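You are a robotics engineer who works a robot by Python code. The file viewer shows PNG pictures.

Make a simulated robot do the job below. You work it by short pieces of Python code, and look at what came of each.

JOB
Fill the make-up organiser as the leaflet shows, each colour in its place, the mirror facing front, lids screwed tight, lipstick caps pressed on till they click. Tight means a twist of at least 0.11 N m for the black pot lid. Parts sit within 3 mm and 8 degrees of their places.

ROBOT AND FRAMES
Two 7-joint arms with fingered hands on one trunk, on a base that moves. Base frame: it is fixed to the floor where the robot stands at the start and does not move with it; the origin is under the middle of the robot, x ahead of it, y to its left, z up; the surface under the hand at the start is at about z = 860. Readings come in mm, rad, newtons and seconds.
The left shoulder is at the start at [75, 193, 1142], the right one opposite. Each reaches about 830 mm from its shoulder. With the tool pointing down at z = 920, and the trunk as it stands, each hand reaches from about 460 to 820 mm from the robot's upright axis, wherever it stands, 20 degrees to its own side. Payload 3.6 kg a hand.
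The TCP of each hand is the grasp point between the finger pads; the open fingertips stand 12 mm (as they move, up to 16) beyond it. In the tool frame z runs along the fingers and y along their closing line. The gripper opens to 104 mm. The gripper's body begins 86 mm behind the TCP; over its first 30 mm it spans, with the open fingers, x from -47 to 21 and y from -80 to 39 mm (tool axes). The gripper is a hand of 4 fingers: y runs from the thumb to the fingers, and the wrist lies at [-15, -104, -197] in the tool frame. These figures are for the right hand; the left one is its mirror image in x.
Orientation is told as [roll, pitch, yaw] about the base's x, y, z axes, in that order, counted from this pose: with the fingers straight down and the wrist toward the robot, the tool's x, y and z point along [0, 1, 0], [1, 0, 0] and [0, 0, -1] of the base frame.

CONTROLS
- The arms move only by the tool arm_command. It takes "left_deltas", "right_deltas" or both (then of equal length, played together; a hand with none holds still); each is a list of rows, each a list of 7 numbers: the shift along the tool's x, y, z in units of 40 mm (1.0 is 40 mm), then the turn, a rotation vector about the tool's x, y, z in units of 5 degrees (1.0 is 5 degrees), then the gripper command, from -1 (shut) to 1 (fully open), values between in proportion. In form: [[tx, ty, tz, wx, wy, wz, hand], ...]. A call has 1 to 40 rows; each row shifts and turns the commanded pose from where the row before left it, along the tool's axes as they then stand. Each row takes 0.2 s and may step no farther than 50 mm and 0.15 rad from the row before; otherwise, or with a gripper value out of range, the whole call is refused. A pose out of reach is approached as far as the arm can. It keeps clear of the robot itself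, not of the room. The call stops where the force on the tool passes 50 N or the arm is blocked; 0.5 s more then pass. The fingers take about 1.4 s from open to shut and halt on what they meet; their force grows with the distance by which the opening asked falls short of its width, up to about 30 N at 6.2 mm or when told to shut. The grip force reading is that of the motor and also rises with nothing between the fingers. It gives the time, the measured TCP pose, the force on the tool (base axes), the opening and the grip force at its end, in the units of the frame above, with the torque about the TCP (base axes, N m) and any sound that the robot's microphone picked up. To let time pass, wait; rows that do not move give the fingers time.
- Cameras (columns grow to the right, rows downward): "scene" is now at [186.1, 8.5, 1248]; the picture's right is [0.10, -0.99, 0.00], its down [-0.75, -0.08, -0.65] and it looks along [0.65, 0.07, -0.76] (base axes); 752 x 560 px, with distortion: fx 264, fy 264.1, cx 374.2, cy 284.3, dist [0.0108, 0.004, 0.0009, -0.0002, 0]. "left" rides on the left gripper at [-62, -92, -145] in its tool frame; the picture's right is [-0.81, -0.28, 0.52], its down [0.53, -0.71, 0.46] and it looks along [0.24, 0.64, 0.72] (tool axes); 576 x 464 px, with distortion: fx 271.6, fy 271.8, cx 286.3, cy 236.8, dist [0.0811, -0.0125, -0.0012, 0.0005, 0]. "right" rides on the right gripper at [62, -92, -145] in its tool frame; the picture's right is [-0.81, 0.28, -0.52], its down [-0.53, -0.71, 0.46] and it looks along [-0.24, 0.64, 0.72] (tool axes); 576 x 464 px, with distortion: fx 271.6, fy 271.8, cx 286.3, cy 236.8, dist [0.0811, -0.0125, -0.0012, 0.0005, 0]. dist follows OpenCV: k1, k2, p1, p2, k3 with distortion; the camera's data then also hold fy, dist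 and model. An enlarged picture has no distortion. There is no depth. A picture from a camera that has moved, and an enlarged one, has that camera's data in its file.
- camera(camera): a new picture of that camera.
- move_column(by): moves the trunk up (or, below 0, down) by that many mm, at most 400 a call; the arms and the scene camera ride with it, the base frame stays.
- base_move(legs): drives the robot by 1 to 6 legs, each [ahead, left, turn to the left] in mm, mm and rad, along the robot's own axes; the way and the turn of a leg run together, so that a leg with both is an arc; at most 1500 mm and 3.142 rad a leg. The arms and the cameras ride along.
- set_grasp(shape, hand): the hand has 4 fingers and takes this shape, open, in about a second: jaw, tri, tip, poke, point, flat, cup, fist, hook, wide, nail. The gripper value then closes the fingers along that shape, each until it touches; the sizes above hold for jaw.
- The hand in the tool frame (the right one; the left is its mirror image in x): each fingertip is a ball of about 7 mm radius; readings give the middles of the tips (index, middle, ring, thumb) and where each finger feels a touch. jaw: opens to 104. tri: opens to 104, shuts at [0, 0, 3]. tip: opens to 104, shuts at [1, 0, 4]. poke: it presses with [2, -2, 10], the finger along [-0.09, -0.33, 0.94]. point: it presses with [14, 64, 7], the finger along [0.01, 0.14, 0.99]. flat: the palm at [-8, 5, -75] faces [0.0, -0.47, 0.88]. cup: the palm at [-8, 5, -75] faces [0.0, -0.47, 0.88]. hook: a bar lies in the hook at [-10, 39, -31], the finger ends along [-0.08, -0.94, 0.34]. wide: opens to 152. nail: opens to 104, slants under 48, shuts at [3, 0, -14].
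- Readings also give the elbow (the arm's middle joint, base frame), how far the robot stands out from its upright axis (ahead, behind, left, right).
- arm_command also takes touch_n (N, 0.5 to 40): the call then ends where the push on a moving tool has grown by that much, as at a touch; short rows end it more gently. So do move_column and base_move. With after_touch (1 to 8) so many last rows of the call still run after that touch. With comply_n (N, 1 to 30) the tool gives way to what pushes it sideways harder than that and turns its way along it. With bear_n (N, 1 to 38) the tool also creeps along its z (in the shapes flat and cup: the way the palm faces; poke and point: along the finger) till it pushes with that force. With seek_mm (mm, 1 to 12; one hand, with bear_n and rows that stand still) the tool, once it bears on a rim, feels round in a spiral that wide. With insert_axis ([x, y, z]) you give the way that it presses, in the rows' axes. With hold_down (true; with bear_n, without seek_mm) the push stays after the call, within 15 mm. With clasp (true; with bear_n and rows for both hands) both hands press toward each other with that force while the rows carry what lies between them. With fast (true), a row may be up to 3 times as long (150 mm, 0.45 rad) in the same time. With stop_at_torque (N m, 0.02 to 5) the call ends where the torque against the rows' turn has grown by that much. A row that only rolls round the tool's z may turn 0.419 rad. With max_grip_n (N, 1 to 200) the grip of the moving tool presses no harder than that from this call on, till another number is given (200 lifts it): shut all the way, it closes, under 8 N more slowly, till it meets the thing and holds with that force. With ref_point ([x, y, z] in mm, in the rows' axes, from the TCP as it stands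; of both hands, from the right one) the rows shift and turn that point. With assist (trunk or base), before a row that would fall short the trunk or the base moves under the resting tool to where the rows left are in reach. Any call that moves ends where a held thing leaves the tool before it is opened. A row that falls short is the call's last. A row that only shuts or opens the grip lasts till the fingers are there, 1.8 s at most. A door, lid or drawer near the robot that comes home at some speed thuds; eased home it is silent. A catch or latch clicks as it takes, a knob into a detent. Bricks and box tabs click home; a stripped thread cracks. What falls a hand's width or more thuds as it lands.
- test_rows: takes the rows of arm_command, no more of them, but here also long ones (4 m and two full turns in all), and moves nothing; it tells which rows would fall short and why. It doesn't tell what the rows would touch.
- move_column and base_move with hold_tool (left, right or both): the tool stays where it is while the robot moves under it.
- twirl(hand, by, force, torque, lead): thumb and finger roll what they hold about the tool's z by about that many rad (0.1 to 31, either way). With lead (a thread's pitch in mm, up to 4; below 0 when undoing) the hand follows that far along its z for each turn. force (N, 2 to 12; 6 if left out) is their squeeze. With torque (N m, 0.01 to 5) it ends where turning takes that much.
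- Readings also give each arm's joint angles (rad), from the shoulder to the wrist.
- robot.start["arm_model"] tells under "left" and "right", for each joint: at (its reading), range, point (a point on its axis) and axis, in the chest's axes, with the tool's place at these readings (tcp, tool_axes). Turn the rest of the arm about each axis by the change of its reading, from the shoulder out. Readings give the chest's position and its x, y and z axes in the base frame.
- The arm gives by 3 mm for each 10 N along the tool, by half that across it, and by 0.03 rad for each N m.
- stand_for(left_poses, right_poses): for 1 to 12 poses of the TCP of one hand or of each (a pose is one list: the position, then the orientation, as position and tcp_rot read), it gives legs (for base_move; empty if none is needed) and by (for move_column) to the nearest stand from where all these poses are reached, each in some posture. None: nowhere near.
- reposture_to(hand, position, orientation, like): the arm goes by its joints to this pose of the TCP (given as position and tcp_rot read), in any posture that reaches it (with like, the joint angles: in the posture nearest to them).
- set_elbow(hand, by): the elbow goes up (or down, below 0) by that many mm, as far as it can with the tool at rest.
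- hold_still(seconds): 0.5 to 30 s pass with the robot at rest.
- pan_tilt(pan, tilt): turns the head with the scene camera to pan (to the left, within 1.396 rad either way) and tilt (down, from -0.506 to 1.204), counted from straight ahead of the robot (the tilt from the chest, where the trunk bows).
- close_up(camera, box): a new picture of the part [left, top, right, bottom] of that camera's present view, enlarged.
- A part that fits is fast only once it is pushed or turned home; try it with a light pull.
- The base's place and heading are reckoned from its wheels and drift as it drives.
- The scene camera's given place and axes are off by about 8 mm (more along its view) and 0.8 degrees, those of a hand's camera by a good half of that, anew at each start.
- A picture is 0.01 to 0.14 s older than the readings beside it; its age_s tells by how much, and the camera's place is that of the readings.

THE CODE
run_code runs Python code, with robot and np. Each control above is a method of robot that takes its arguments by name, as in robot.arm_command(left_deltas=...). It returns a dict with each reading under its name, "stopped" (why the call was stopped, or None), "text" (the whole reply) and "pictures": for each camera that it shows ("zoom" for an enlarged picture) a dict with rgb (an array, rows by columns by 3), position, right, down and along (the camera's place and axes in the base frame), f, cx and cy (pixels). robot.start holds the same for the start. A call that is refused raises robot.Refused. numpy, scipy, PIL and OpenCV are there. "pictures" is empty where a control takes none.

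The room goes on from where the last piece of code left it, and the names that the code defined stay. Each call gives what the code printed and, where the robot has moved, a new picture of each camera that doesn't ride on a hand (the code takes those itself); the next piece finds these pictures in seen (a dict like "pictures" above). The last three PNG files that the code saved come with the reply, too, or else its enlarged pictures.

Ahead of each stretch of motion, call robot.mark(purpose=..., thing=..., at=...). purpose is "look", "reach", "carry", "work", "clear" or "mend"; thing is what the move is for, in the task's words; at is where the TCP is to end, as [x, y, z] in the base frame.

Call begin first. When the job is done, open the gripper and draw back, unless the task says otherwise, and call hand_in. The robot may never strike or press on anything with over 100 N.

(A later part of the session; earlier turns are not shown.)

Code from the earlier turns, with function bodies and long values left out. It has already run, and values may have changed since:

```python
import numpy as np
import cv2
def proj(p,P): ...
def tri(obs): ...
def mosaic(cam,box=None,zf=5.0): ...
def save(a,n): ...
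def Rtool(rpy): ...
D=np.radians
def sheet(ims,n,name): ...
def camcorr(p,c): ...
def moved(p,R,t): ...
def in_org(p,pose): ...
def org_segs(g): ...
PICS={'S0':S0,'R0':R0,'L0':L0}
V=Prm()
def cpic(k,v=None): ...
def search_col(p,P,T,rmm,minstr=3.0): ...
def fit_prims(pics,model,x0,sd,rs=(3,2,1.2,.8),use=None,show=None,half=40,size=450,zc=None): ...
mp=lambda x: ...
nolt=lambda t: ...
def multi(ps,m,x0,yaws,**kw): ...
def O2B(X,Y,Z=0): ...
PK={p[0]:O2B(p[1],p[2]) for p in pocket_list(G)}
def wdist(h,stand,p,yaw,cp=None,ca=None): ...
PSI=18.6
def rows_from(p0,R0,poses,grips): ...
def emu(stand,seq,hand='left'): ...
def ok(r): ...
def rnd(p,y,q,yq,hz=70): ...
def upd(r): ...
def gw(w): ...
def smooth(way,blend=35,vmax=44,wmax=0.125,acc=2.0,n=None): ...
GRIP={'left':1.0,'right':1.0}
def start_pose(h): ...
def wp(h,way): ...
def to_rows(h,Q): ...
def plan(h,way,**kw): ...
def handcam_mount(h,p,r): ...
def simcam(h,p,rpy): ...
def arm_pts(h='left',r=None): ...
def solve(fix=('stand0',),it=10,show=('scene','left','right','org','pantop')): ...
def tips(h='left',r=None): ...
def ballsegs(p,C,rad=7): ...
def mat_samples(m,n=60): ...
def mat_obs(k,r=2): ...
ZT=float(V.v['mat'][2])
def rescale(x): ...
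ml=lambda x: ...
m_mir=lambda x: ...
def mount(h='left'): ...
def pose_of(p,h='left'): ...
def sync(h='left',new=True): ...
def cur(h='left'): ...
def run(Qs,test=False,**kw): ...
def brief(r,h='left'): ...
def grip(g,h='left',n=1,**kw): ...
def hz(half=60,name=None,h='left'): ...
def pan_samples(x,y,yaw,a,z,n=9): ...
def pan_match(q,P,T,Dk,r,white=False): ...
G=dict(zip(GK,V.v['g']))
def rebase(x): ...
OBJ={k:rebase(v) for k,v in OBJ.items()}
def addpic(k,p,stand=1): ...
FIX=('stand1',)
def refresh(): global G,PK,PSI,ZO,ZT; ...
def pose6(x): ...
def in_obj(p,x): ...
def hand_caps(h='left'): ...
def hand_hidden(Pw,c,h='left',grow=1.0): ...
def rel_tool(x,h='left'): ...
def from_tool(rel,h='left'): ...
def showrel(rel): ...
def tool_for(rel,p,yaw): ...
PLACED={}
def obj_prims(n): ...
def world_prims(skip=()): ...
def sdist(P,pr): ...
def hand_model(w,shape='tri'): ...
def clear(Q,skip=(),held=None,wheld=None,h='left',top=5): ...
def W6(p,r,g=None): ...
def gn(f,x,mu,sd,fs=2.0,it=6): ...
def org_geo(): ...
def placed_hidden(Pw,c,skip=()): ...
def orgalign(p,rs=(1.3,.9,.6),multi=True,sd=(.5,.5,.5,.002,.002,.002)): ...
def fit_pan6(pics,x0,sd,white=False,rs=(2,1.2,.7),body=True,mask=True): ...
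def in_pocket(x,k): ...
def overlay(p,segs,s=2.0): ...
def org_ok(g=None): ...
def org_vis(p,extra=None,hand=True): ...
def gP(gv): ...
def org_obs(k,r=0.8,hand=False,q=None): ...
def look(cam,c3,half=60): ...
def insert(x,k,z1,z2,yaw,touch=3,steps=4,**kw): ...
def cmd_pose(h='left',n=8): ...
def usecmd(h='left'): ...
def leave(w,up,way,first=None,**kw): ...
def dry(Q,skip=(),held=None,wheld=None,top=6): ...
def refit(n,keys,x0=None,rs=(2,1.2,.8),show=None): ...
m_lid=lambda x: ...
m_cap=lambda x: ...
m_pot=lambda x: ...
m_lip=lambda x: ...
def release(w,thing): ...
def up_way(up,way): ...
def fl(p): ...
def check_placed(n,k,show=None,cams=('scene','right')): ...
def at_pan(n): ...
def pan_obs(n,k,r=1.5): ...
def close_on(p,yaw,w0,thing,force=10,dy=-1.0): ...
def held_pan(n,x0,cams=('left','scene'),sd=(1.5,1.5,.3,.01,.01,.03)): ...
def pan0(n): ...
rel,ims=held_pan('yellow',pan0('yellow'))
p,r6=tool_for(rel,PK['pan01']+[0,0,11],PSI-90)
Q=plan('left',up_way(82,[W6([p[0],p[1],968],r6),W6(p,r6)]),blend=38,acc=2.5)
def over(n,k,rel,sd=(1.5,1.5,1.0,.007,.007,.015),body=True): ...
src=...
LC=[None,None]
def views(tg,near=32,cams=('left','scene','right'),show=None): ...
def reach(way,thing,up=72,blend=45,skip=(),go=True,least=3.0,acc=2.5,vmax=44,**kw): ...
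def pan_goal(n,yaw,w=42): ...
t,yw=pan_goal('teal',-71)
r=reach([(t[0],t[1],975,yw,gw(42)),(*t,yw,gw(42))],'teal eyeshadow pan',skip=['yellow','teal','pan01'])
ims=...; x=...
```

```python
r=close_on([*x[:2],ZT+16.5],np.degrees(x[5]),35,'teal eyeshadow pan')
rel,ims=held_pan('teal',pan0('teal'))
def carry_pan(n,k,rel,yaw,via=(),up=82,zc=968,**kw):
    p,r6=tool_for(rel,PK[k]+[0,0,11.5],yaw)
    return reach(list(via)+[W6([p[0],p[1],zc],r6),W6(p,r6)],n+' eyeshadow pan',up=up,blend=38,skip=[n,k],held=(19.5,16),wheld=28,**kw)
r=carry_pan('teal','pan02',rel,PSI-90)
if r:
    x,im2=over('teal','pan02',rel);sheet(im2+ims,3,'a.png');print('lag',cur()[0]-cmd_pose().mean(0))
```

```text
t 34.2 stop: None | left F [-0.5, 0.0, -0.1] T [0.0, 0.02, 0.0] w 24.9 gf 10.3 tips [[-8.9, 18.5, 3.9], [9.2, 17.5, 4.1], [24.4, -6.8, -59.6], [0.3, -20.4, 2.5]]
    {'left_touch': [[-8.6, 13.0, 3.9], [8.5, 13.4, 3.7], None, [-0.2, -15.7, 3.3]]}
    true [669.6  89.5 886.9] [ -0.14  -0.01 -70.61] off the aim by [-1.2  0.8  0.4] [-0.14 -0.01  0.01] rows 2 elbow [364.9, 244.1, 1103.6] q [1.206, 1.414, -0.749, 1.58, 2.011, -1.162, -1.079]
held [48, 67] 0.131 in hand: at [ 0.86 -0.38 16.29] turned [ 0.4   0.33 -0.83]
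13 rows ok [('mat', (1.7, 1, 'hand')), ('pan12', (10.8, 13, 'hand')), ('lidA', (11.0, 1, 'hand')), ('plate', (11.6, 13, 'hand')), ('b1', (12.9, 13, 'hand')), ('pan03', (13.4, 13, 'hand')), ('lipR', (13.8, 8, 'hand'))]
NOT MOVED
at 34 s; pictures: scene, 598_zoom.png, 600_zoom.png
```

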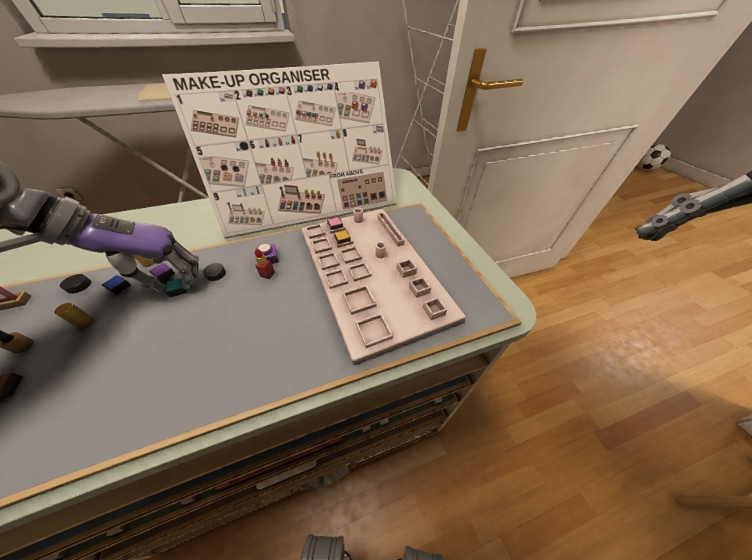

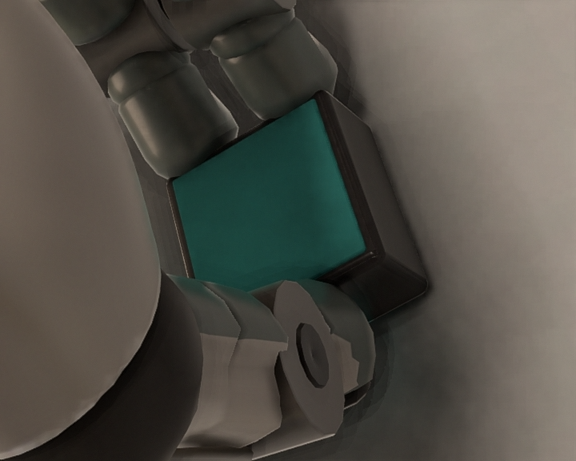

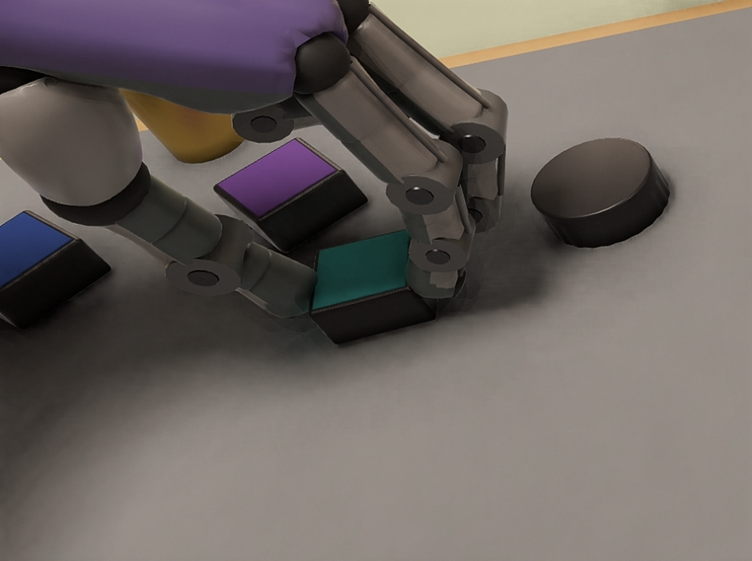

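```python
t,rp=cur();Rt=Rtool(rp)
def tooled(p): return moved(p,Rt.T,-Rt.T@t)
zs=look('scene',t+[0,10,35],75);zl=look('left',t+Rt@[0,5,-25],55)
def tview(p,x,s=7):
    Z,Y=np.meshgrid(np.arange(-110,20,1/s),np.arange(-90,70,1/s),indexing='ij')
    uv=proj(tooled(p),np.c_[np.full(Y.size,x),Y.ravel(),Z.ravel()]).astype(np.float32).reshape(*Y.shape,2);im=cv2.remap(p['rgb'],uv[...,0],uv[...,1],cv2.INTER_LINEAR)
    im=(255*(im/255.)**.6).astype(np.uint8);ov=im.copy()
    for y in range(-90,70,10): cv2.line(ov,((y+90)*s,0),((y+90)*s,im.shape[0]),(0,255,255),1);cv2.putText(im,str(y),((y+90)*s+2,12),0,.4,(255,255,0))
    for z in range(-110,20,10): cv2.line(ov,(0,(z+110)*s),(im.shape[1],(z+110)*s),(0,255,255),1);cv2.putText(im,str(z),(2,(z+110)*s-2),0,.4,(255,255,0))
    im=cv2.addWeighted(im,.75,ov,.25,0)
    for P,r_ in zip(*hand_model(26)):
        if P[0]<2 and P[0]>-12: cv2.circle(im,(int((P[1]+90)*s),int((P[2]+110)*s)),int(r_*s),(0,255,0),1)
    return im
print(tooled(zs)['position']);save(tview(zs,-8),'a.png');save(zl['rgb'],'b.png');save(zs['rgb'],'c.png')
```

```text
[-428.314  204.905 -361.745]
at 34 s; pictures: a.png, b.png, c.png
```

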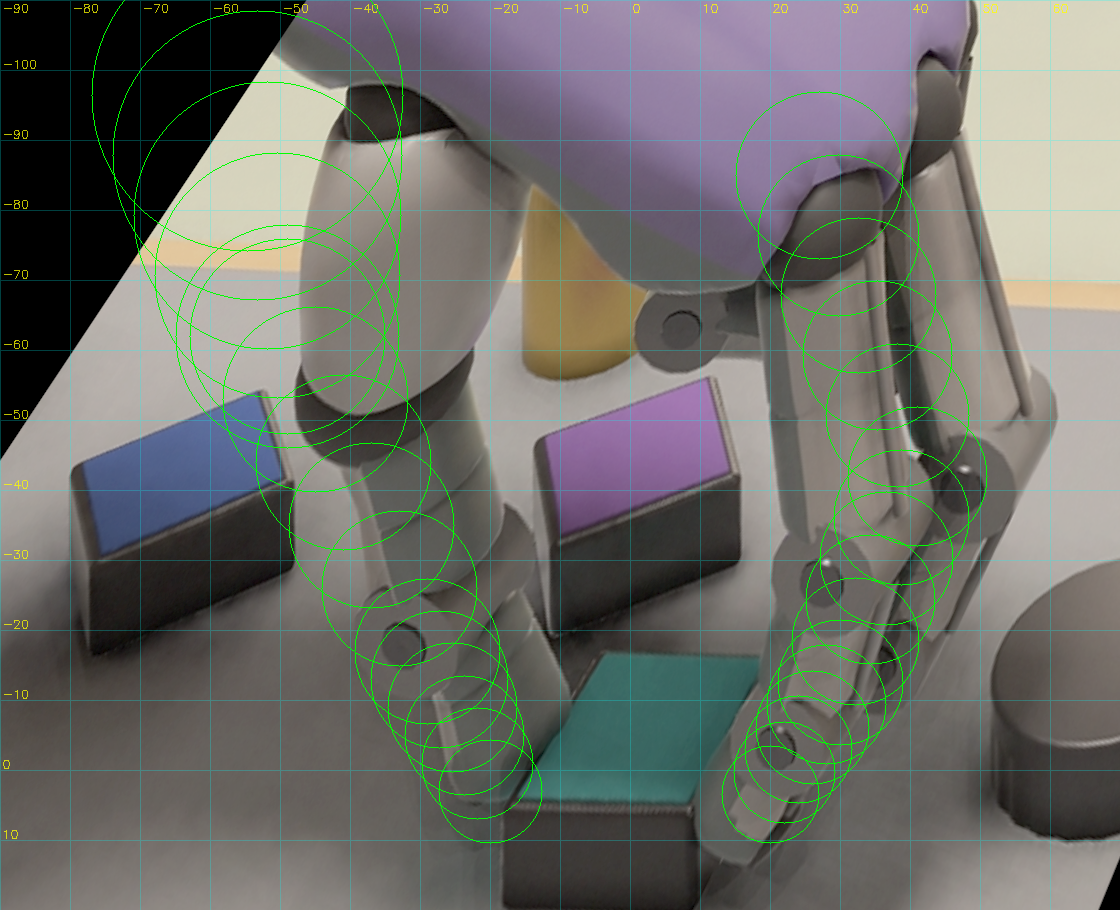

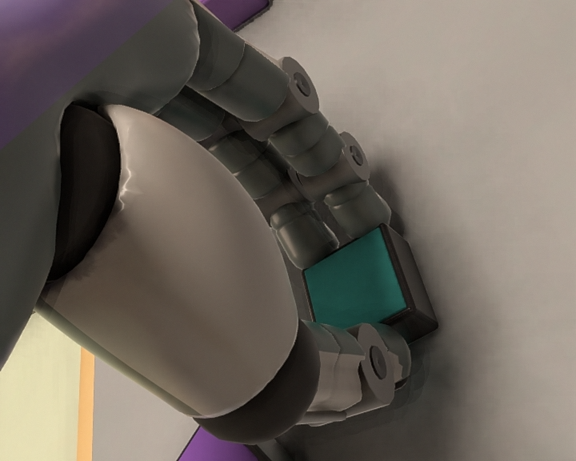

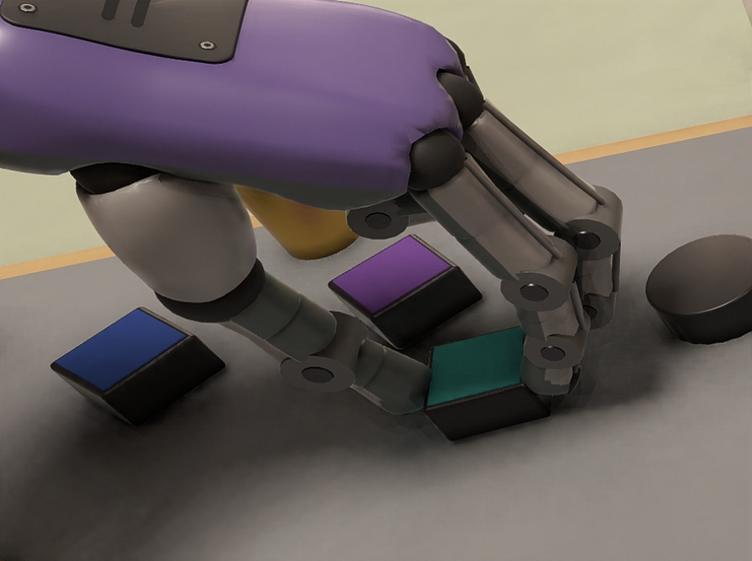

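```python
def reach(way,thing,up=72,blend=45,skip=(),go=True,least=3.0,acc=2.5,vmax=44,**kw):
    usecmd();Q=plan('left',up_way(up,way) if up else way,blend=blend,acc=acc,vmax=vmax)
    t=run({'left':Q},test=True);c=clear(Q,skip=skip,top=8,**kw);print(len(Q),'rows',t,c)
    c=[a for a in c if not(a[1][1]==1 and a[1][0]>-2.5)]
    if go and t=='ok' and c[0][1][0]>=least:
        robot.mark(purpose='carry' if 'held' in kw else 'reach',thing=thing,at=fl(Q[-1,:3]));return run({'left':Q})
    print('NOT MOVED');sync(new=False);return None
sync(new=False)
r=carry_pan('teal','pan02',rel,PSI-90)
if r:
    x,im2=over('teal','pan02',rel);sheet(im2,3,'a.png');print('lag',cur()[0]-cmd_pose().mean(0))
```

```text
13 rows ok [('mat', (1.7, 1, 'hand')), ('pan12', (10.8, 13, 'hand')), ('lidA', (11.0, 1, 'hand')), ('plate', (11.6, 13, 'hand')), ('b1', (12.9, 13, 'hand')), ('pan03', (13.4, 13, 'hand')), ('lipR', (13.8, 8, 'hand')), ('pan01', (14.9, 13, 'hand'))]
t 37.2 stop: None | left F [0.5, 0.0, -0.9] T [-0.02, -0.01, 0.01] w 24.8 gf 10.1 tips [[-8.9, 18.5, 3.9], [9.2, 17.5, 4.1], [25.3, -3.9, -66.5], [0.3, -20.4, 2.5]]
    {'left_touch': [[-9.4, 12.4, 4.4], [9.5, 13.1, 3.8], None, [0.2, -14.8, 2.8]]}
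    true [ 722.6 -228.4  914.3] [ -0.18  -0.33 -70.29] off the aim by [-2.7 -1.9  0.5] [ 0.23 -0.01 -0.07] rows 13 elbow [519.2, 89.4, 1031.9] q [1.6, 0.665, -0.941, 1.628, 1.361, -1.25, -0.274]
   left [-0.6  1.1  0.4 -2.2 -1.6 -1.7] (201, 198) 0.02
   scene [ 0.1  0.   0.1  0.  -0.   0.1] 437 0.021
   right [-0.1 -0.  -0.1 -0.1 -0.1 -0.1] 407 0.048
[49, 66, 47] 0.121 in hand: at [ 2.63 -1.16 17.04] turned [ 1.13  0.92 -0.75]
against pan02 : X,Y,Z [ 1.31  0.1  11.24] tilt [0.96 0.58] yaw 0.0
lag [-1.679 -1.825  1.216]
at 37 s; pictures: scene, a.png
```

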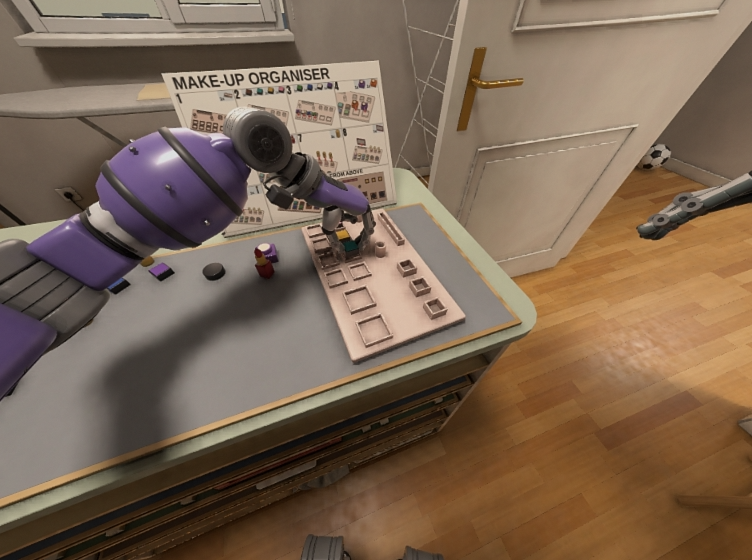

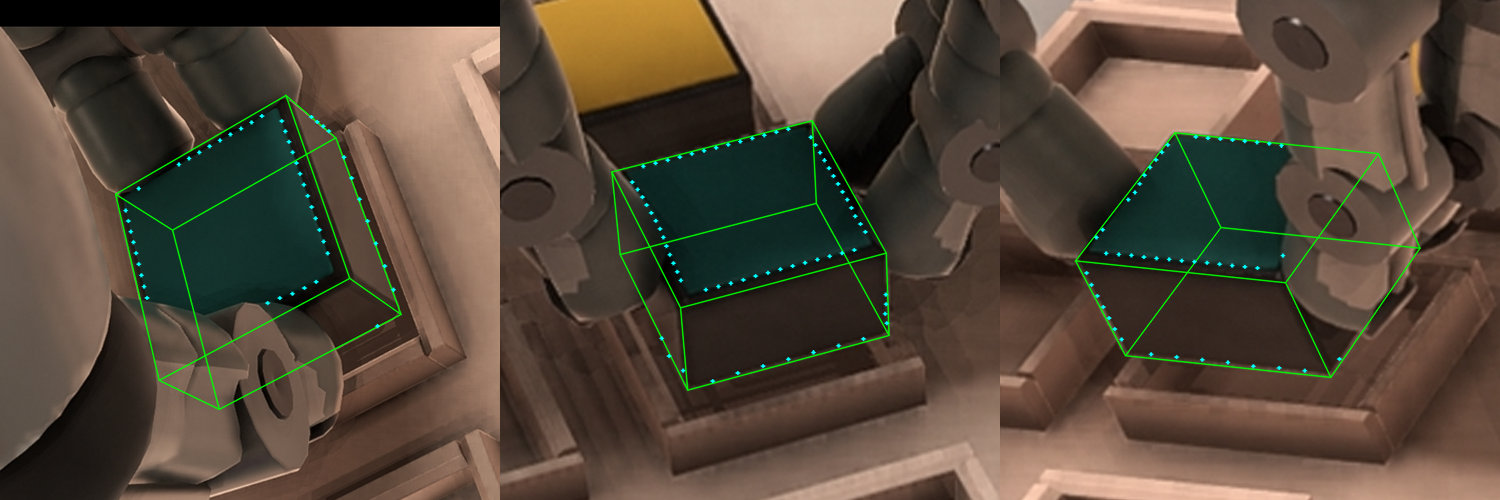

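```python
def insert(x,k,z1,z2,yaw,touch=5,steps=4,lagf=.45,at=None,**kw):
    rel=rel_tool(x);base=PK[k] if at is None else np.array(at);pa,ra=tool_for(rel,base+[0,0,z1],yaw);s=start_pose('left')
    lag=cur()[0]-cmd_pose().mean(0);pa=pa+lagf*np.r_[lag[:2]-[.3,-.5],0]
    ra[2]+=2*np.pi*np.round((s[5]-ra[2])/2/np.pi)
    Q=[np.r_[pa-[0,0,(z1-z2)*t],ra,s[6]] for t in np.linspace(0,1,steps)]
    r=run({'left':np.array(Q)},touch_n=touch,**kw);x2=from_tool(rel);in_pocket(x2,k);print('lag',lag.round(1),'->',(cur()[0]-cmd_pose().mean(0)).round(1));return r,x2
robot.mark(purpose='carry',thing='teal eyeshadow pan',at=fl(PK['pan02']+[0,0,18]))
r,x=insert(x,'pan02',9.3,1.5,PSI-90,comply_n=2)
x,ims=over('teal','pan02',rel_tool(x),body=False);sheet(ims,3,'a.png')
```

```text
t 38.3 stop: None | left F [0.0, 0.4, 0.0] T [0.02, -0.01, 0.01] w 24.7 gf 10.0 tips [[-8.9, 18.5, 3.9], [9.2, 17.5, 4.1], [25.3, -3.9, -66.5], [0.3, -20.4, 2.5]]
    {'left_touch': [[-8.9, 13.1, 4.0], [8.7, 12.7, 4.2], None, [0.1, -14.1, 3.9]]}
    true [ 723.4 -227.5  904.5] [ -1.25  -0.83 -70.22] off the aim by [ 0.3  0.7 -0.1] [-0.11  0.07  0.05] rows 4 elbow [515.5, 87.1, 1030.9] q [1.58, 0.663, -0.935, 1.607, 1.375, -1.234, -0.297]
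against pan02 : X,Y,Z [ 0.56 -0.29  1.36] tilt [-0.11  0.07] yaw 0.05
lag [-1.7 -1.8  1.2] -> [-0.7  0.4  0.3]
   left [-0.9  0.9  0.  -1.9 -1.2 -0.1] (181, 179) 0.02
   scene [ 0.1  0.   0.1  0.  -0.   0.1] 415 0.02
   right [ 0.  -0.  -0.  -0.2 -0.1 -0. ] 394 0.051
[39, 52, 32] 0.059 in hand: at [ 2.88 -1.21 16.61] turned [ 1.49  1.27 -0.64]
against pan02 : X,Y,Z [ 0.3  -0.35  1.79] tilt [0.25 0.43] yaw 0.16
at 38 s; pictures: scene, a.png
```

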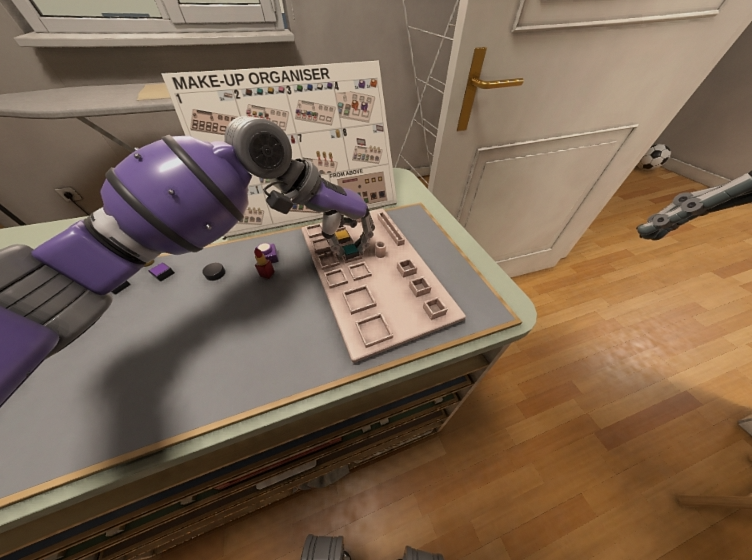

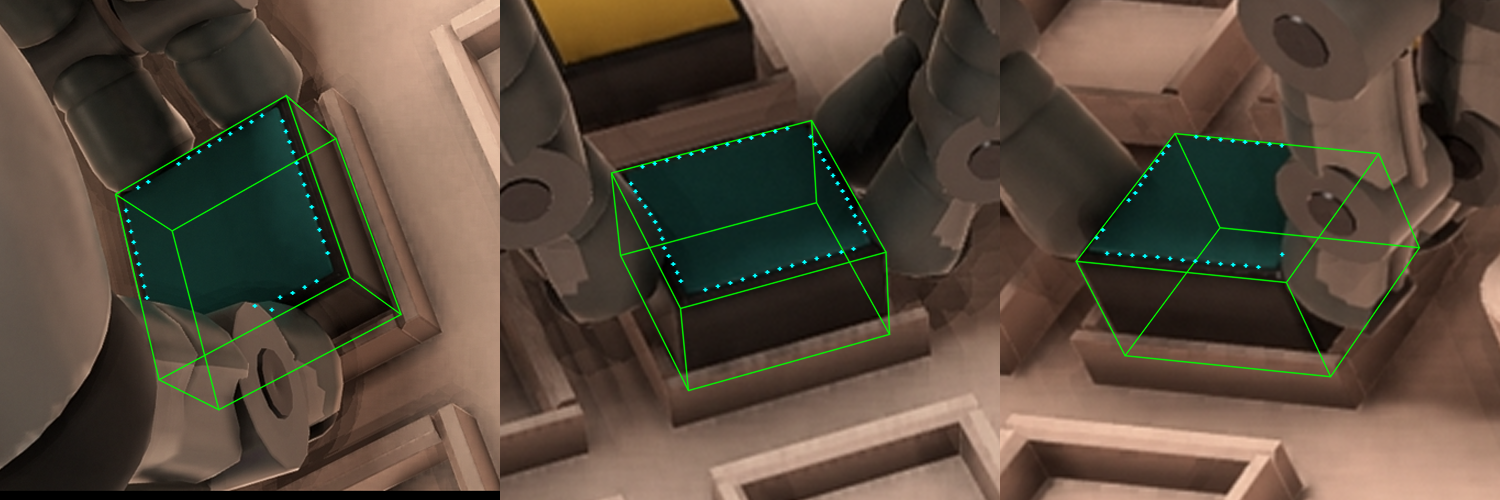

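```python
L7=addpic('L7',mosaic('left',[190,60,576,464],3.0));V.v['jL7'][:]=LC[0]
print(org_obs('L7',.8,hand=True),mat_obs('L7',1.5));solve(fix=FIX,it=4,show=('left','org','mat','jL7'));refresh();LC[0]=None
for n,k in(('pink','pan00'),('yellow','pan01'),('teal','pan02')): PLACED[n]=[*PK[k][:2],D(PSI),ZO]
C={k:cpic(k) for k in PICS}
print('black',tri([(C['S0'],(926,234)),(C['L0'],(319,869))]),tri([(C['S0'],(1021,464)),(C['L0'],(459,1002))]))
print('teal',tri([(C['S0'],(823,484)),(C['L0'],(319,1136))]),tri([(C['S0'],(739,332)),(C['L0'],(205,1070))]),tri([(C['S0'],(693,253)),(C['R1'],(32/.6,122/.6))]))
print(OBJ['brushK'],OBJ['brushT'])
GRIP0=GRIP['left'];GRIP['left']=gw(34)
for yaw,via in((-75,[]),(15,[(520,100,975,5,gw(42))]),(15,[(560,130,975,5,gw(42))])):
    t,yw=pan_goal('brown',yaw)
    reach(via+[(t[0]-4,t[1],965,yw,gw(42)),(*t,yw,gw(42))],'',skip=['teal','brown','pan02'],go=False)
GRIP['left']=GRIP0
```

```text
254 35
left [ 1.452  0.876  4.387  0.    -0.002 -0.004] +- [0.57  0.585 0.712 0.001 0.001 0.001]
org [ 687.119 -264.764  885.535    3.472] +- [0.363 0.272 0.984 0.001]
mat [612.916  16.851 869.594  -1.298 487.128 184.608] +- [0.345 0.302 0.985 0.001 0.484 0.186]
jL7 [-0.454  0.328 -0.054 -0.002 -0.001 -0.001] +- [0.277 0.274 0.251 0.001 0.001 0.001]
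{}
black (array([572.24 , 275.346, 986.685]), [0.16, 0.16]) (array([570.204, 274.73 , 892.01 ]), [0.62, 0.62])
teal (array([550.718, 340.529, 893.378]), [0.13, 0.13]) (array([555.071, 344.091, 955.962]), [0.06, 0.06]) (array([553.825, 343.961, 984.916]), [1.52, 1.52])
[np.float64(570.5981752700354), np.float64(275.6100883318984)] [np.float64(552.5997945722149), np.float64(342.568583345366)]
18 rows ok [('pan12', (4.8, 1, 'hand')), ('b1', (5.8, 1, 'hand')), ('mat', (6.0, 18, 'hand')), ('plate', (9.8, 1, 'hand')), ('brushK', (14.5, 18, 'hand')), ('pan03', (19.2, 1, 'hand')), ('yellow', (21.1, 1, 'hand')), ('pan01', (21.4, 1, 'hand'))]
NOT MOVED
19 rows [('left hand would fall short', 'row 11, 12 (row 11: joint 4 at its end (1 is at the shoulder); short by 12.0 mm and 0.035 rad; another posture of the arm reaches the last pose; with assist the robot looks for a place from which the rows are in reach)')] [('brushK', (2.7, 17, 'hand')), ('pan12', (4.9, 1, 'hand')), ('green', (5.5, 19, 'hand')), ('b1', (5.9, 1, 'hand')), ('mat', (6.0, 19, 'hand')), ('plate', (9.9, 1, 'hand')), ('holder', (11.1, 19, 'hand')), ('pan03', (19.3, 1, 'hand'))]
NOT MOVED
19 rows ok [('brushK', (2.7, 17, 'hand')), ('pan12', (4.8, 1, 'hand')), ('green', (5.5, 19, 'hand')), ('b1', (5.9, 1, 'hand')), ('mat', (6.0, 19, 'hand')), ('plate', (9.9, 1, 'hand')), ('holder', (11.1, 19, 'hand')), ('pan03', (19.3, 1, 'hand'))]
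NOT MOVED
at 38 s; pictures: scene, 694_zoom.png, 695_zoom.png, 696_zoom.png
```

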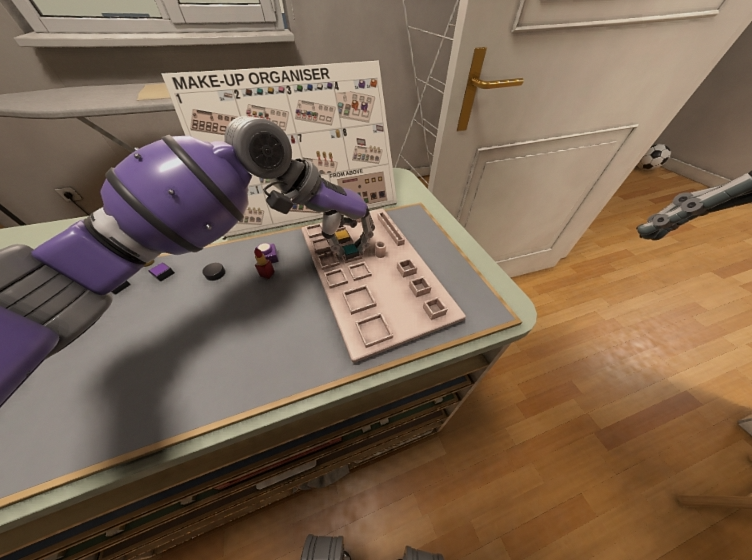

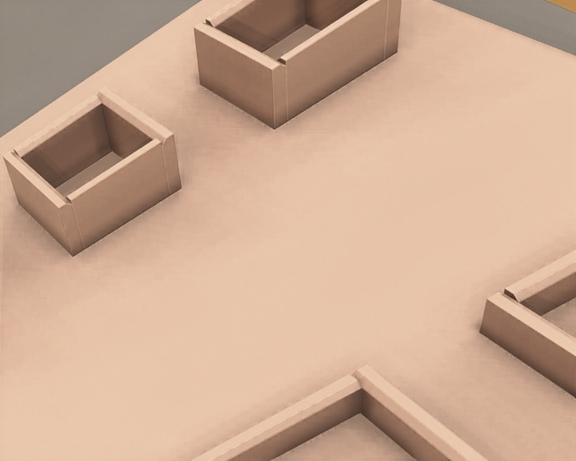

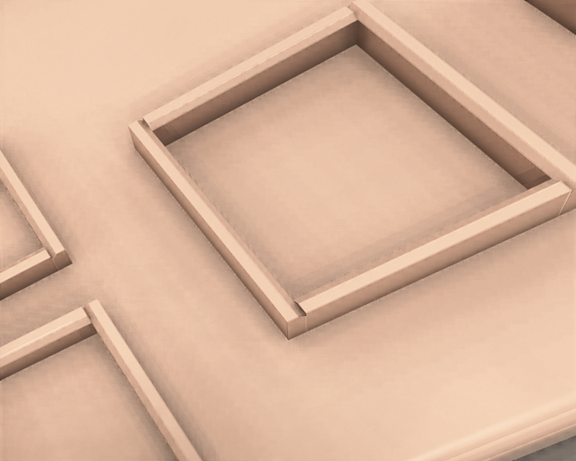

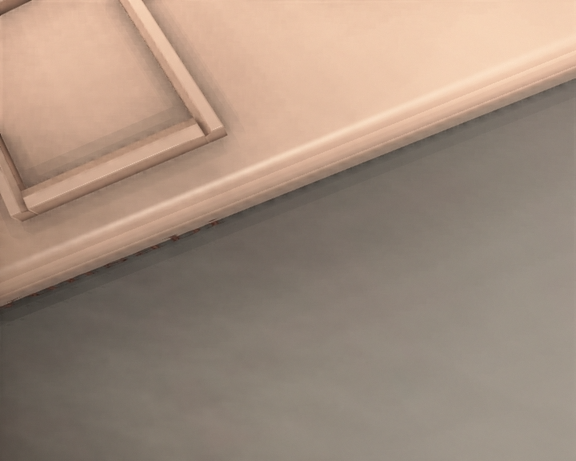

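```python
OBJ['brushK']=[571.5,275.1];OBJ['brushT']=[553.5,343]
release(33,'teal eyeshadow pan')
t,yw=pan_goal('brown',-75)
r=reach([(t[0]-4,t[1],965,yw,gw(42)),(*t,yw,gw(42))],'brown eyeshadow pan',skip=['teal','brown','pan02'])
if r:
    ims=check_placed('teal','pan02');x,im2=at_pan('brown');sheet(ims+im2,3,'a.png')
    save(robot.camera(camera='left')['pictures']['left']['rgb'],'b.png')
```

```text
t 39.7 stop: None | left F [-0.1, 0.3, -0.2] T [0.01, 0.0, 0.01] w 32.2 gf 0.1 tips [[-8.4, 22.5, 4.0], [8.6, 24.1, 3.7], [25.2, -7.0, -57.6], [0.5, -24.1, 3.2]]
    {'left_mean force': [0.03, -0.03, 0.1], 'right_mean force': [0.07, -0.07, 0.01]}
    true [ 723.4 -227.6  904.6] [ -1.23  -0.84 -70.23] off the aim by [-0.  -0.1  0.1] [ 0.02 -0.01 -0.  ] rows 1 elbow [515.5, 87.1, 1030.9] q [1.58, 0.663, -0.935, 1.607, 1.375, -1.234, -0.297]
18 rows ok [('pan12', (5.1, 1, 'hand')), ('b1', (5.9, 1, 'hand')), ('mat', (6.0, 18, 'hand')), ('plate', (9.7, 1, 'hand')), ('brushK', (15.1, 18, 'hand')), ('pan03', (19.1, 1, 'hand')), ('yellow', (21.1, 1, 'hand')), ('pan01', (21.3, 1, 'hand'))]
t 43.7 stop: None | left F [0.8, -0.1, -0.4] T [-0.01, -0.03, -0.02] w 41.1 gf 0.1 tips [[-7.8, 27.7, 4.2], [9.1, 28.5, 4.4], [24.8, -7.4, -55.9], [-0.1, -29.8, 3.4]]
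    true [504.3 245.4 885.7] [  0.21  -0.06 -74.7 ] off the aim by [-1.3 -0.9 -0.4] [ 0.21 -0.06 -0.02] rows 18 elbow [241.8, 261.8, 1203.2] q [1.393, 1.957, -1.372, 1.587, 2.543, -1.189, -1.84]
   scene [ 0.1  0.   0.1 -0.1  0.   0.1] 506 0.019
   right [ 0.  -0.  -0.1 -0.3 -0.1 -0.1] 520 0.054
teal [52, 52] 0.02 against pan02 : X,Y,Z [0.42 0.09 0.1 ] tilt [ 0.16 -0.19] yaw 0.18
brown seen at [505.537 245.951 869.81 ] 15.339227515845167 [69] 0.053 map [505.336 247.268]
in hand: at [ 1.26 -0.26 15.92] turned [ 0.05  0.21 90.04]
at 44 s; pictures: scene, a.png, b.png
```

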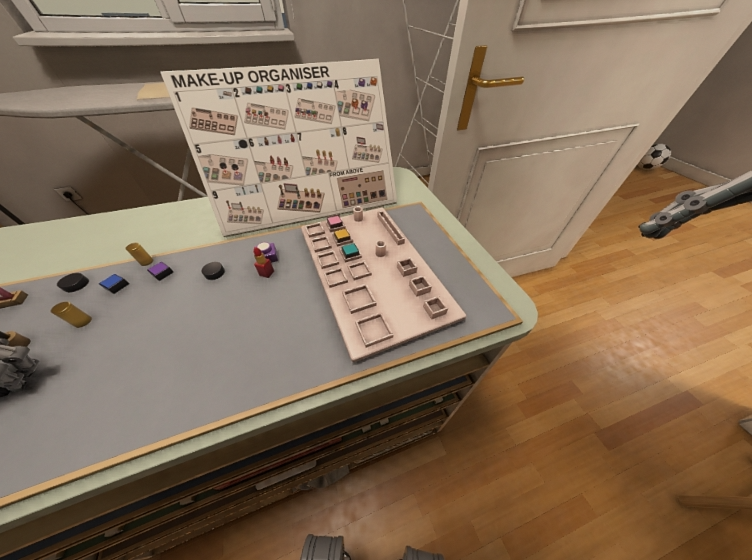

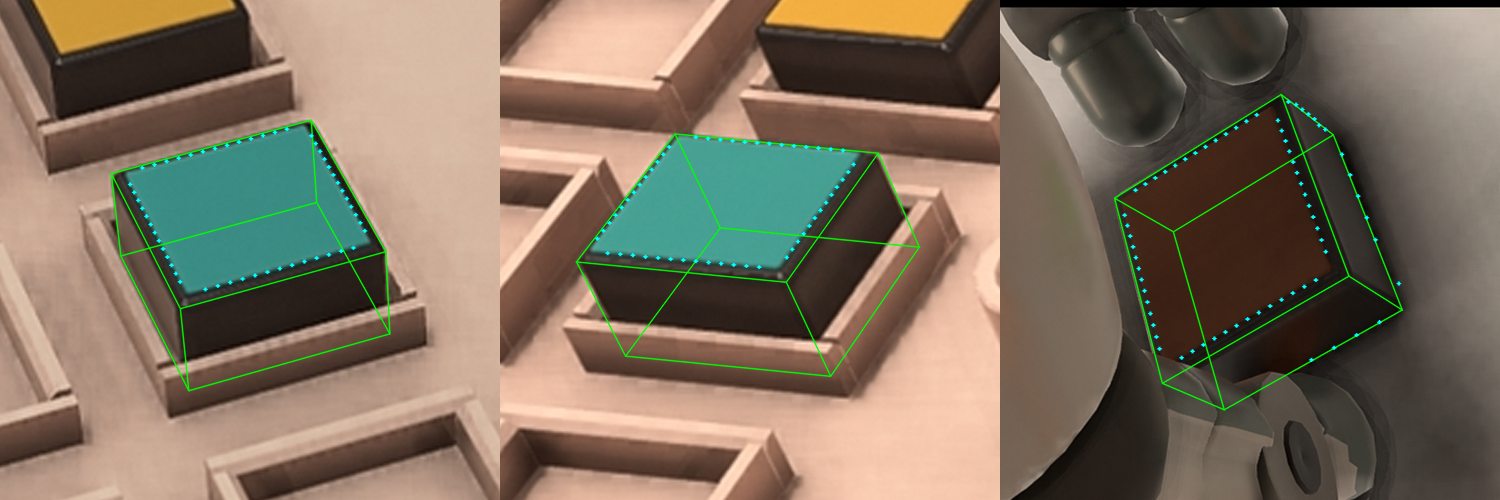

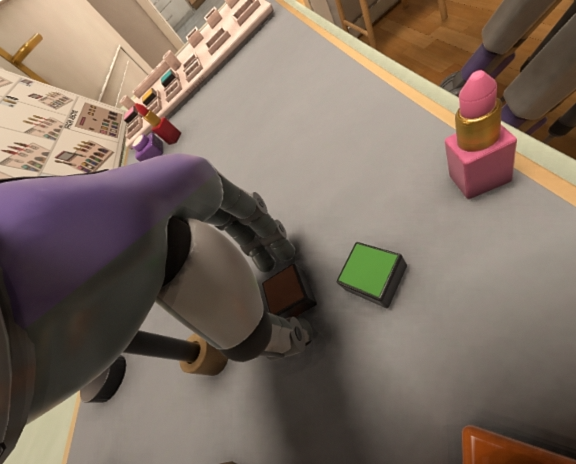

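```python
def close_on(p,yaw,w0,thing,force=10,dy=-1.0,tol=(1.6,2.0,0.9)):
    s=start_pose('left');yw=D(yaw);yw+=np.pi/2*np.round((s[5]-yw)/(np.pi/2));Rt=Rtool([0,0,yw])
    t=np.array(p,float)-Rt@[0,dy,0];robot.mark(purpose='reach',thing=thing,at=fl(t))
    if (abs(Rt.T@(t-s[:3]))<tol).all() and abs(yw-s[5])<D(2): return grip(-1,max_grip_n=force)
    Q=np.tile(np.r_[t,0,0,yw,gw(w0)],(2,1));Q[1,6]=-1;return run({'left':Q},max_grip_n=force)
insert.__defaults__=(5,4,.7,None)
r=close_on([*x[:2],ZT+16.5],np.degrees(x[5]),35,'brown eyeshadow pan')
rel,ims=held_pan('brown',pan0('brown'),cams=('left',))
r=carry_pan('brown','pan03',rel,PSI-90,up=70,zc=960)
if r:
    x,im2=over('brown','pan03',rel);sheet(im2,3,'a.png')
```

```text
t 45.2 stop: None | left F [-0.5, -0.1, 0.1] T [0.0, -0.02, 0.0] w 22.3 gf 10.2 tips [[-9.6, 18.0, 4.3], [9.2, 18.7, 4.1], [25.2, -6.1, -61.2], [-0.2, -20.3, 3.5]]
    {'left_mean force': [-0.14, -0.03, 0.04], 'left_touch': [[-8.6, 12.9, 4.1], [8.7, 12.7, 3.6], None, [0.1, -14.8, 2.7]], 'right_mean force': [0.18, 0.1, 0.11]}
    true [504.4 245.4 885.9] [  0.24  -0.   -74.7 ] off the aim by [ 0.1 -0.   0.2] [0.03 0.05 0.  ] rows 1 elbow [241.8, 261.8, 1203.2] q [1.393, 1.957, -1.37, 1.588, 2.543, -1.187, -1.838]
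held [46] 0.049 in hand: at [ 1.5   0.03 16.12] turned [-0.54  0.17 -1.38]
17 rows ok [('mat', (2.5, 1, 'hand')), ('pan13', (10.4, 17, 'hand')), ('plate', (11.4, 17, 'hand')), ('brushK', (14.8, 1, 'hand')), ('pan02', (15.6, 17, 'hand')), ('teal', (18.2, 17, 'hand')), ('b1', (18.2, 17, 'hand')), ('pot0', (18.9, 17, 'hand'))]
t 49.0 stop: None | left F [0.6, -0.7, 0.5] T [0.03, -0.01, -0.03] w 22.2 gf 9.3 tips [[-9.6, 18.0, 4.3], [9.2, 18.7, 4.1], [25.6, -4.8, -65.4], [-0.2, -20.3, 3.5]]
    {'left_touch': [[-9.5, 13.5, 3.8], [8.4, 13.2, 3.7], None, [-0.2, -15.4, 2.6]]}
    true [ 674.2 -241.8  912.3] [  0.39  -0.09 -69.76] off the aim by [-2.2  1.  -0.8] [-0.15  0.1  -0.05] rows 17 elbow [507.7, 96.3, 1018.7] q [1.524, 0.684, -0.906, 1.848, 1.258, -1.286, -0.098]
   left [-0.4 -0.4  1.   0.4 -0.2 -0. ] (182, 182) 0.015
   scene [ 0.1  0.   0.1 -0.1 -0.   0.1] 349 0.019
   right [ 0.  -0.1  0.  -0.1 -0.1 -0.1] 379 0.042
[40, 51, 36] 0.107 in hand: at [ 1.65  0.12 15.72] turned [-0.37  0.78 -1.05]
against pan03 : X,Y,Z [ 1.65 -1.55 11.09] tilt [0.02 0.7 ] yaw 0.28
at 49 s; pictures: scene, a.png
```

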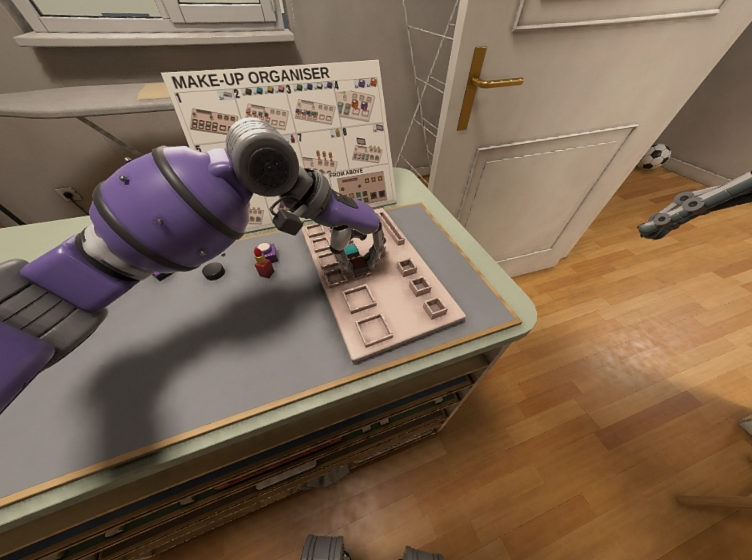

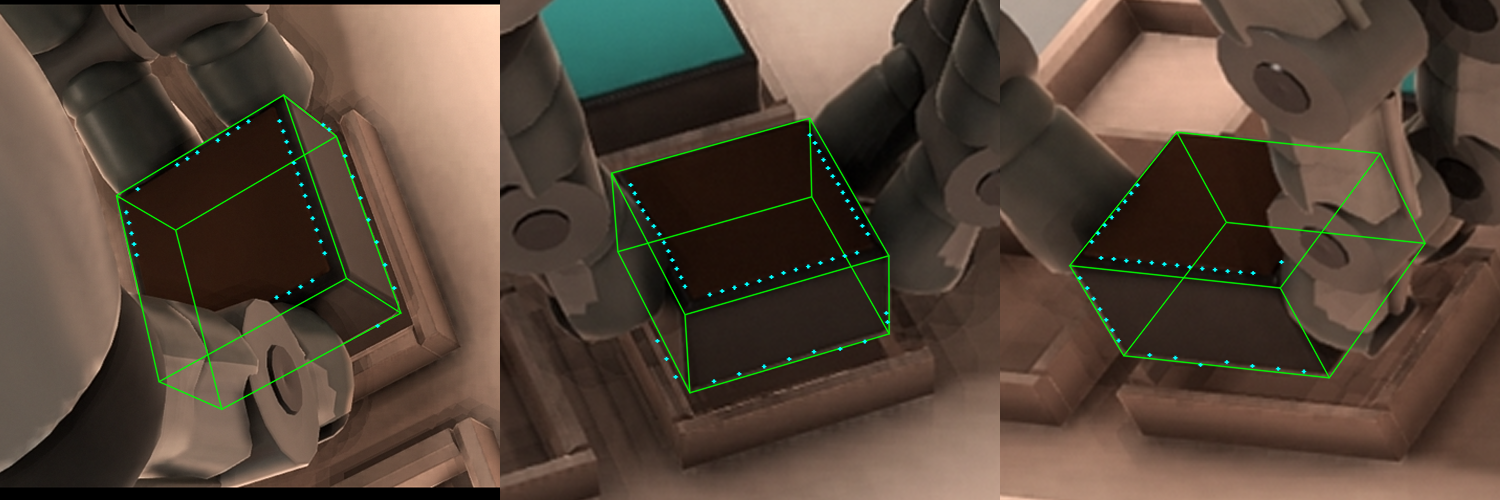

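```python
robot.mark(purpose='carry',thing='brown eyeshadow pan',at=fl(PK['pan03']+[0,0,18]))
r,x=insert(x,'pan03',9.3,1.8,PSI-90,comply_n=2)
x,ims=over('brown','pan03',rel_tool(x),body=False);sheet(ims,3,'a.png')
GRIP0=GRIP['left'];GRIP['left']=gw(33);PLACED['brown']=[*PK['pan03'][:2],D(PSI),ZO]
for yaw in(-38,52):
    t,yw=pan_goal('purple',yaw)
    reach([(t[0],t[1],970,yw,gw(42)),(*t,yw,gw(42))],'',skip=['purple','brown','pan03'],go=False)
GRIP['left']=GRIP0
```

```text
t 50.2 stop: None | left F [0.7, -1.8, 2.1] T [-0.03, -0.05, -0.04] w 22.5 gf 9.8 tips [[-9.6, 18.0, 4.3], [9.2, 18.7, 4.1], [25.6, -4.8, -65.4], [-0.2, -20.3, 3.5]]
    {'left_touch': [[-9.3, 13.0, 4.6], [8.9, 14.5, 6.5], None, [-0.2, -14.8, 3.0]]}
    true [ 677.1 -243.8  904.7] [  0.58  -0.91 -70.26] off the aim by [ 1.8 -2.6  1.6] [ 0.22 -0.12 -0.22] rows 4 elbow [505.6, 95.4, 1013.6] q [1.501, 0.688, -0.906, 1.843, 1.253, -1.257, -0.122]
against pan03 : X,Y,Z [-0.56  1.62  3.43] tilt [ 0.23 -0.12] yaw -0.22
lag [-0.9  1.3 -0.5] -> [ 0.6 -1.4  1.9]
   left [ 1.1  1.   0.  -0.5  1.2  0.3] (181, 173) 0.024
   scene [ 0.1 -0.   0.1 -0.1  0.1  0.1] 337 0.019
   right [ 0.1  0.1 -0.  -0.1 -0.1 -0.1] 363 0.045
[36, 52, 18] 0.059 in hand: at [ 0.73 -1.89 16.35] turned [ 0.02  1.23 -0.79]
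against pan03 : X,Y,Z [ 0.39 -0.37  2.76] tilt [0.61 0.33] yaw 0.04
14 rows ok [('pan13', (3.0, 1, 'hand')), ('mat', (6.0, 14, 'hand')), ('plate', (8.5, 1, 'hand')), ('b1', (13.5, 1, 'hand')), ('capA', (14.3, 14, 'hand')), ('pan02', (20.1, 1, 'hand')), ('teal', (20.4, 1, 'hand')), ('blue', (20.6, 14, 'hand'))]
NOT MOVED
22 rows ok [('capA', (-2.9, 22, 'hand')), ('pan13', (3.1, 1, 'hand')), ('mat', (6.0, 22, 'hand')), ('plate', (8.6, 1, 'hand')), ('b1', (13.5, 1, 'hand')), ('blue', (19.3, 22, 'hand')), ('pan02', (20.2, 1, 'hand')), ('teal', (20.4, 1, 'hand'))]
NOT MOVED
at 50 s; pictures: scene, a.png
```

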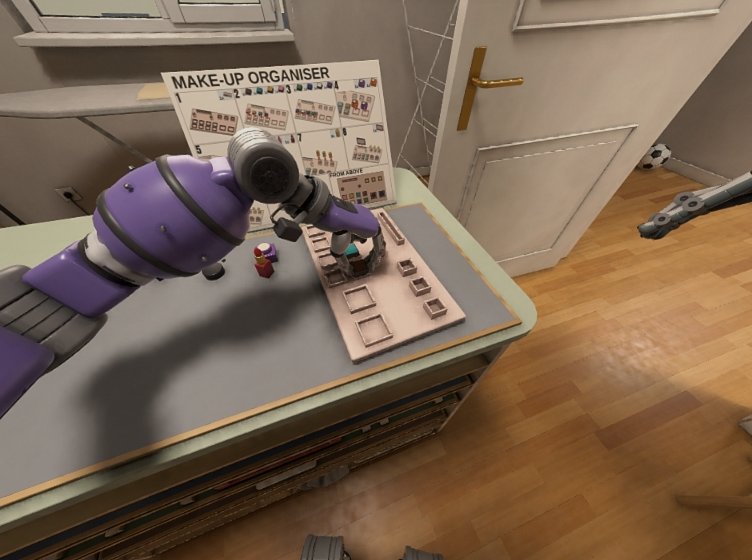

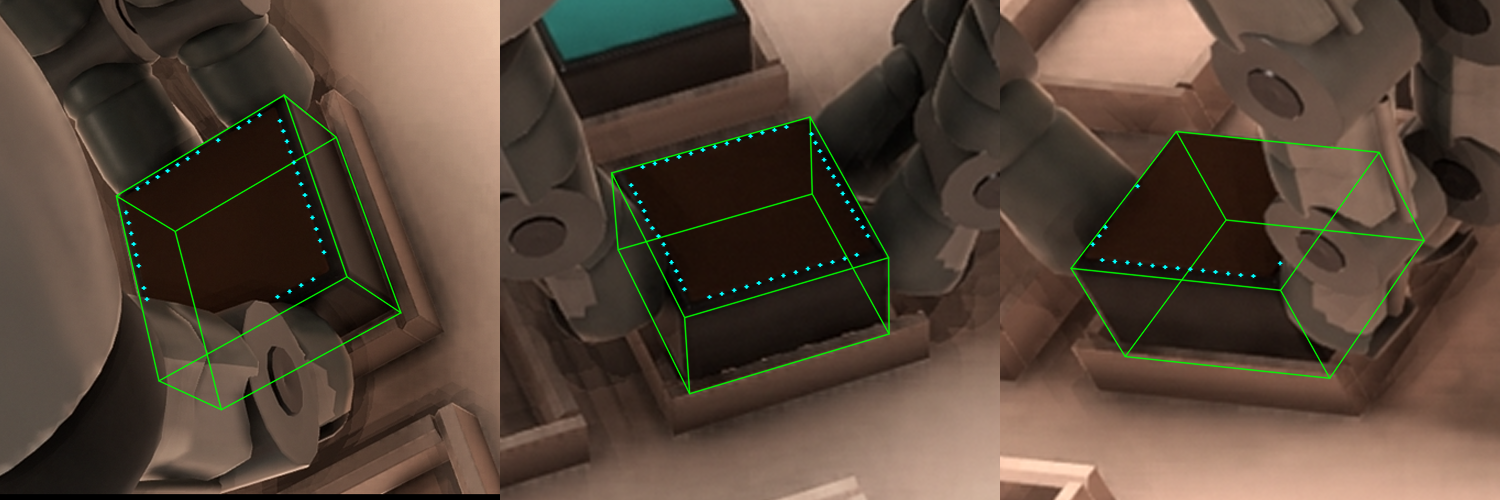

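```python
release(33,'brown eyeshadow pan')
t,yw=pan_goal('purple',-38)
r=reach([(t[0],t[1],970,yw,gw(42)),(*t,yw,gw(42))],'purple eyeshadow pan',skip=['purple','brown','pan03'])
if r:
    ims=check_placed('brown','pan03');x,im2=at_pan('purple');sheet(ims+im2,3,'a.png')
```

```text
t 51.4 stop: None | left F [0.8, 0.0, 0.1] T [-0.01, 0.0, -0.01] w 31.3 gf 0.1 tips [[-9.0, 24.5, 5.2], [8.0, 23.7, 4.4], [25.0, -5.2, -64.3], [0.9, -23.2, 2.0]]
    {'left_mean force': [0.29, -0.92, 1.34], 'right_mean force': [-0.13, 0.07, 0.12]}
    true [ 676.3 -242.   902.8] [  0.61  -0.82 -70.32] off the aim by [-0.9  1.9 -1.9] [ 0.02  0.09 -0.05] rows 1 elbow [505.6, 95.4, 1013.6] q [1.499, 0.689, -0.908, 1.845, 1.251, -1.257, -0.124]
14 rows ok [('pan13', (2.8, 1, 'hand')), ('mat', (6.0, 14, 'hand')), ('plate', (8.2, 1, 'hand')), ('b1', (13.4, 1, 'hand')), ('capA', (14.3, 14, 'hand')), ('teal', (20.0, 1, 'hand')), ('pan02', (20.0, 1, 'hand')), ('blue', (20.6, 14, 'hand'))]
t 54.6 stop: None | left F [0.7, 0.1, -0.5] T [-0.01, 0.0, -0.02] w 41.4 gf 0.0 tips [[-9.2, 27.6, 4.1], [8.9, 27.8, 3.3], [24.1, -6.9, -56.0], [1.5, -28.0, 2.9]]
    true [711.1 130.7 884.6] [ -0.37  -0.04 -37.94] off the aim by [-0.8 -1.8 -1.5] [-0.37 -0.04  0.03] rows 14 elbow [351.8, 251.5, 1110.7] q [1.052, 1.459, -0.621, 1.587, 1.791, -0.904, -0.532]
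   scene [ 0.1 -0.   0.1 -0.1 -0.   0. ] 491 0.019
   right [ 0.  -0.1 -0.  -0.3 -0.  -0.1] 519 0.051
brown [52, 52] 0.026 against pan03 : X,Y,Z [ 0.15 -0.42 -0.04] tilt [ 0.25 -0.64] yaw 0.16
purple seen at [711.322 132.024 869.61 ] -37.853454431798944 [69] 0.024 map [711.116 133.175]
in hand: at [ 1.23 -0.67 14.99] turned [0.37 0.04 0.09]
at 55 s; pictures: scene, a.png
```

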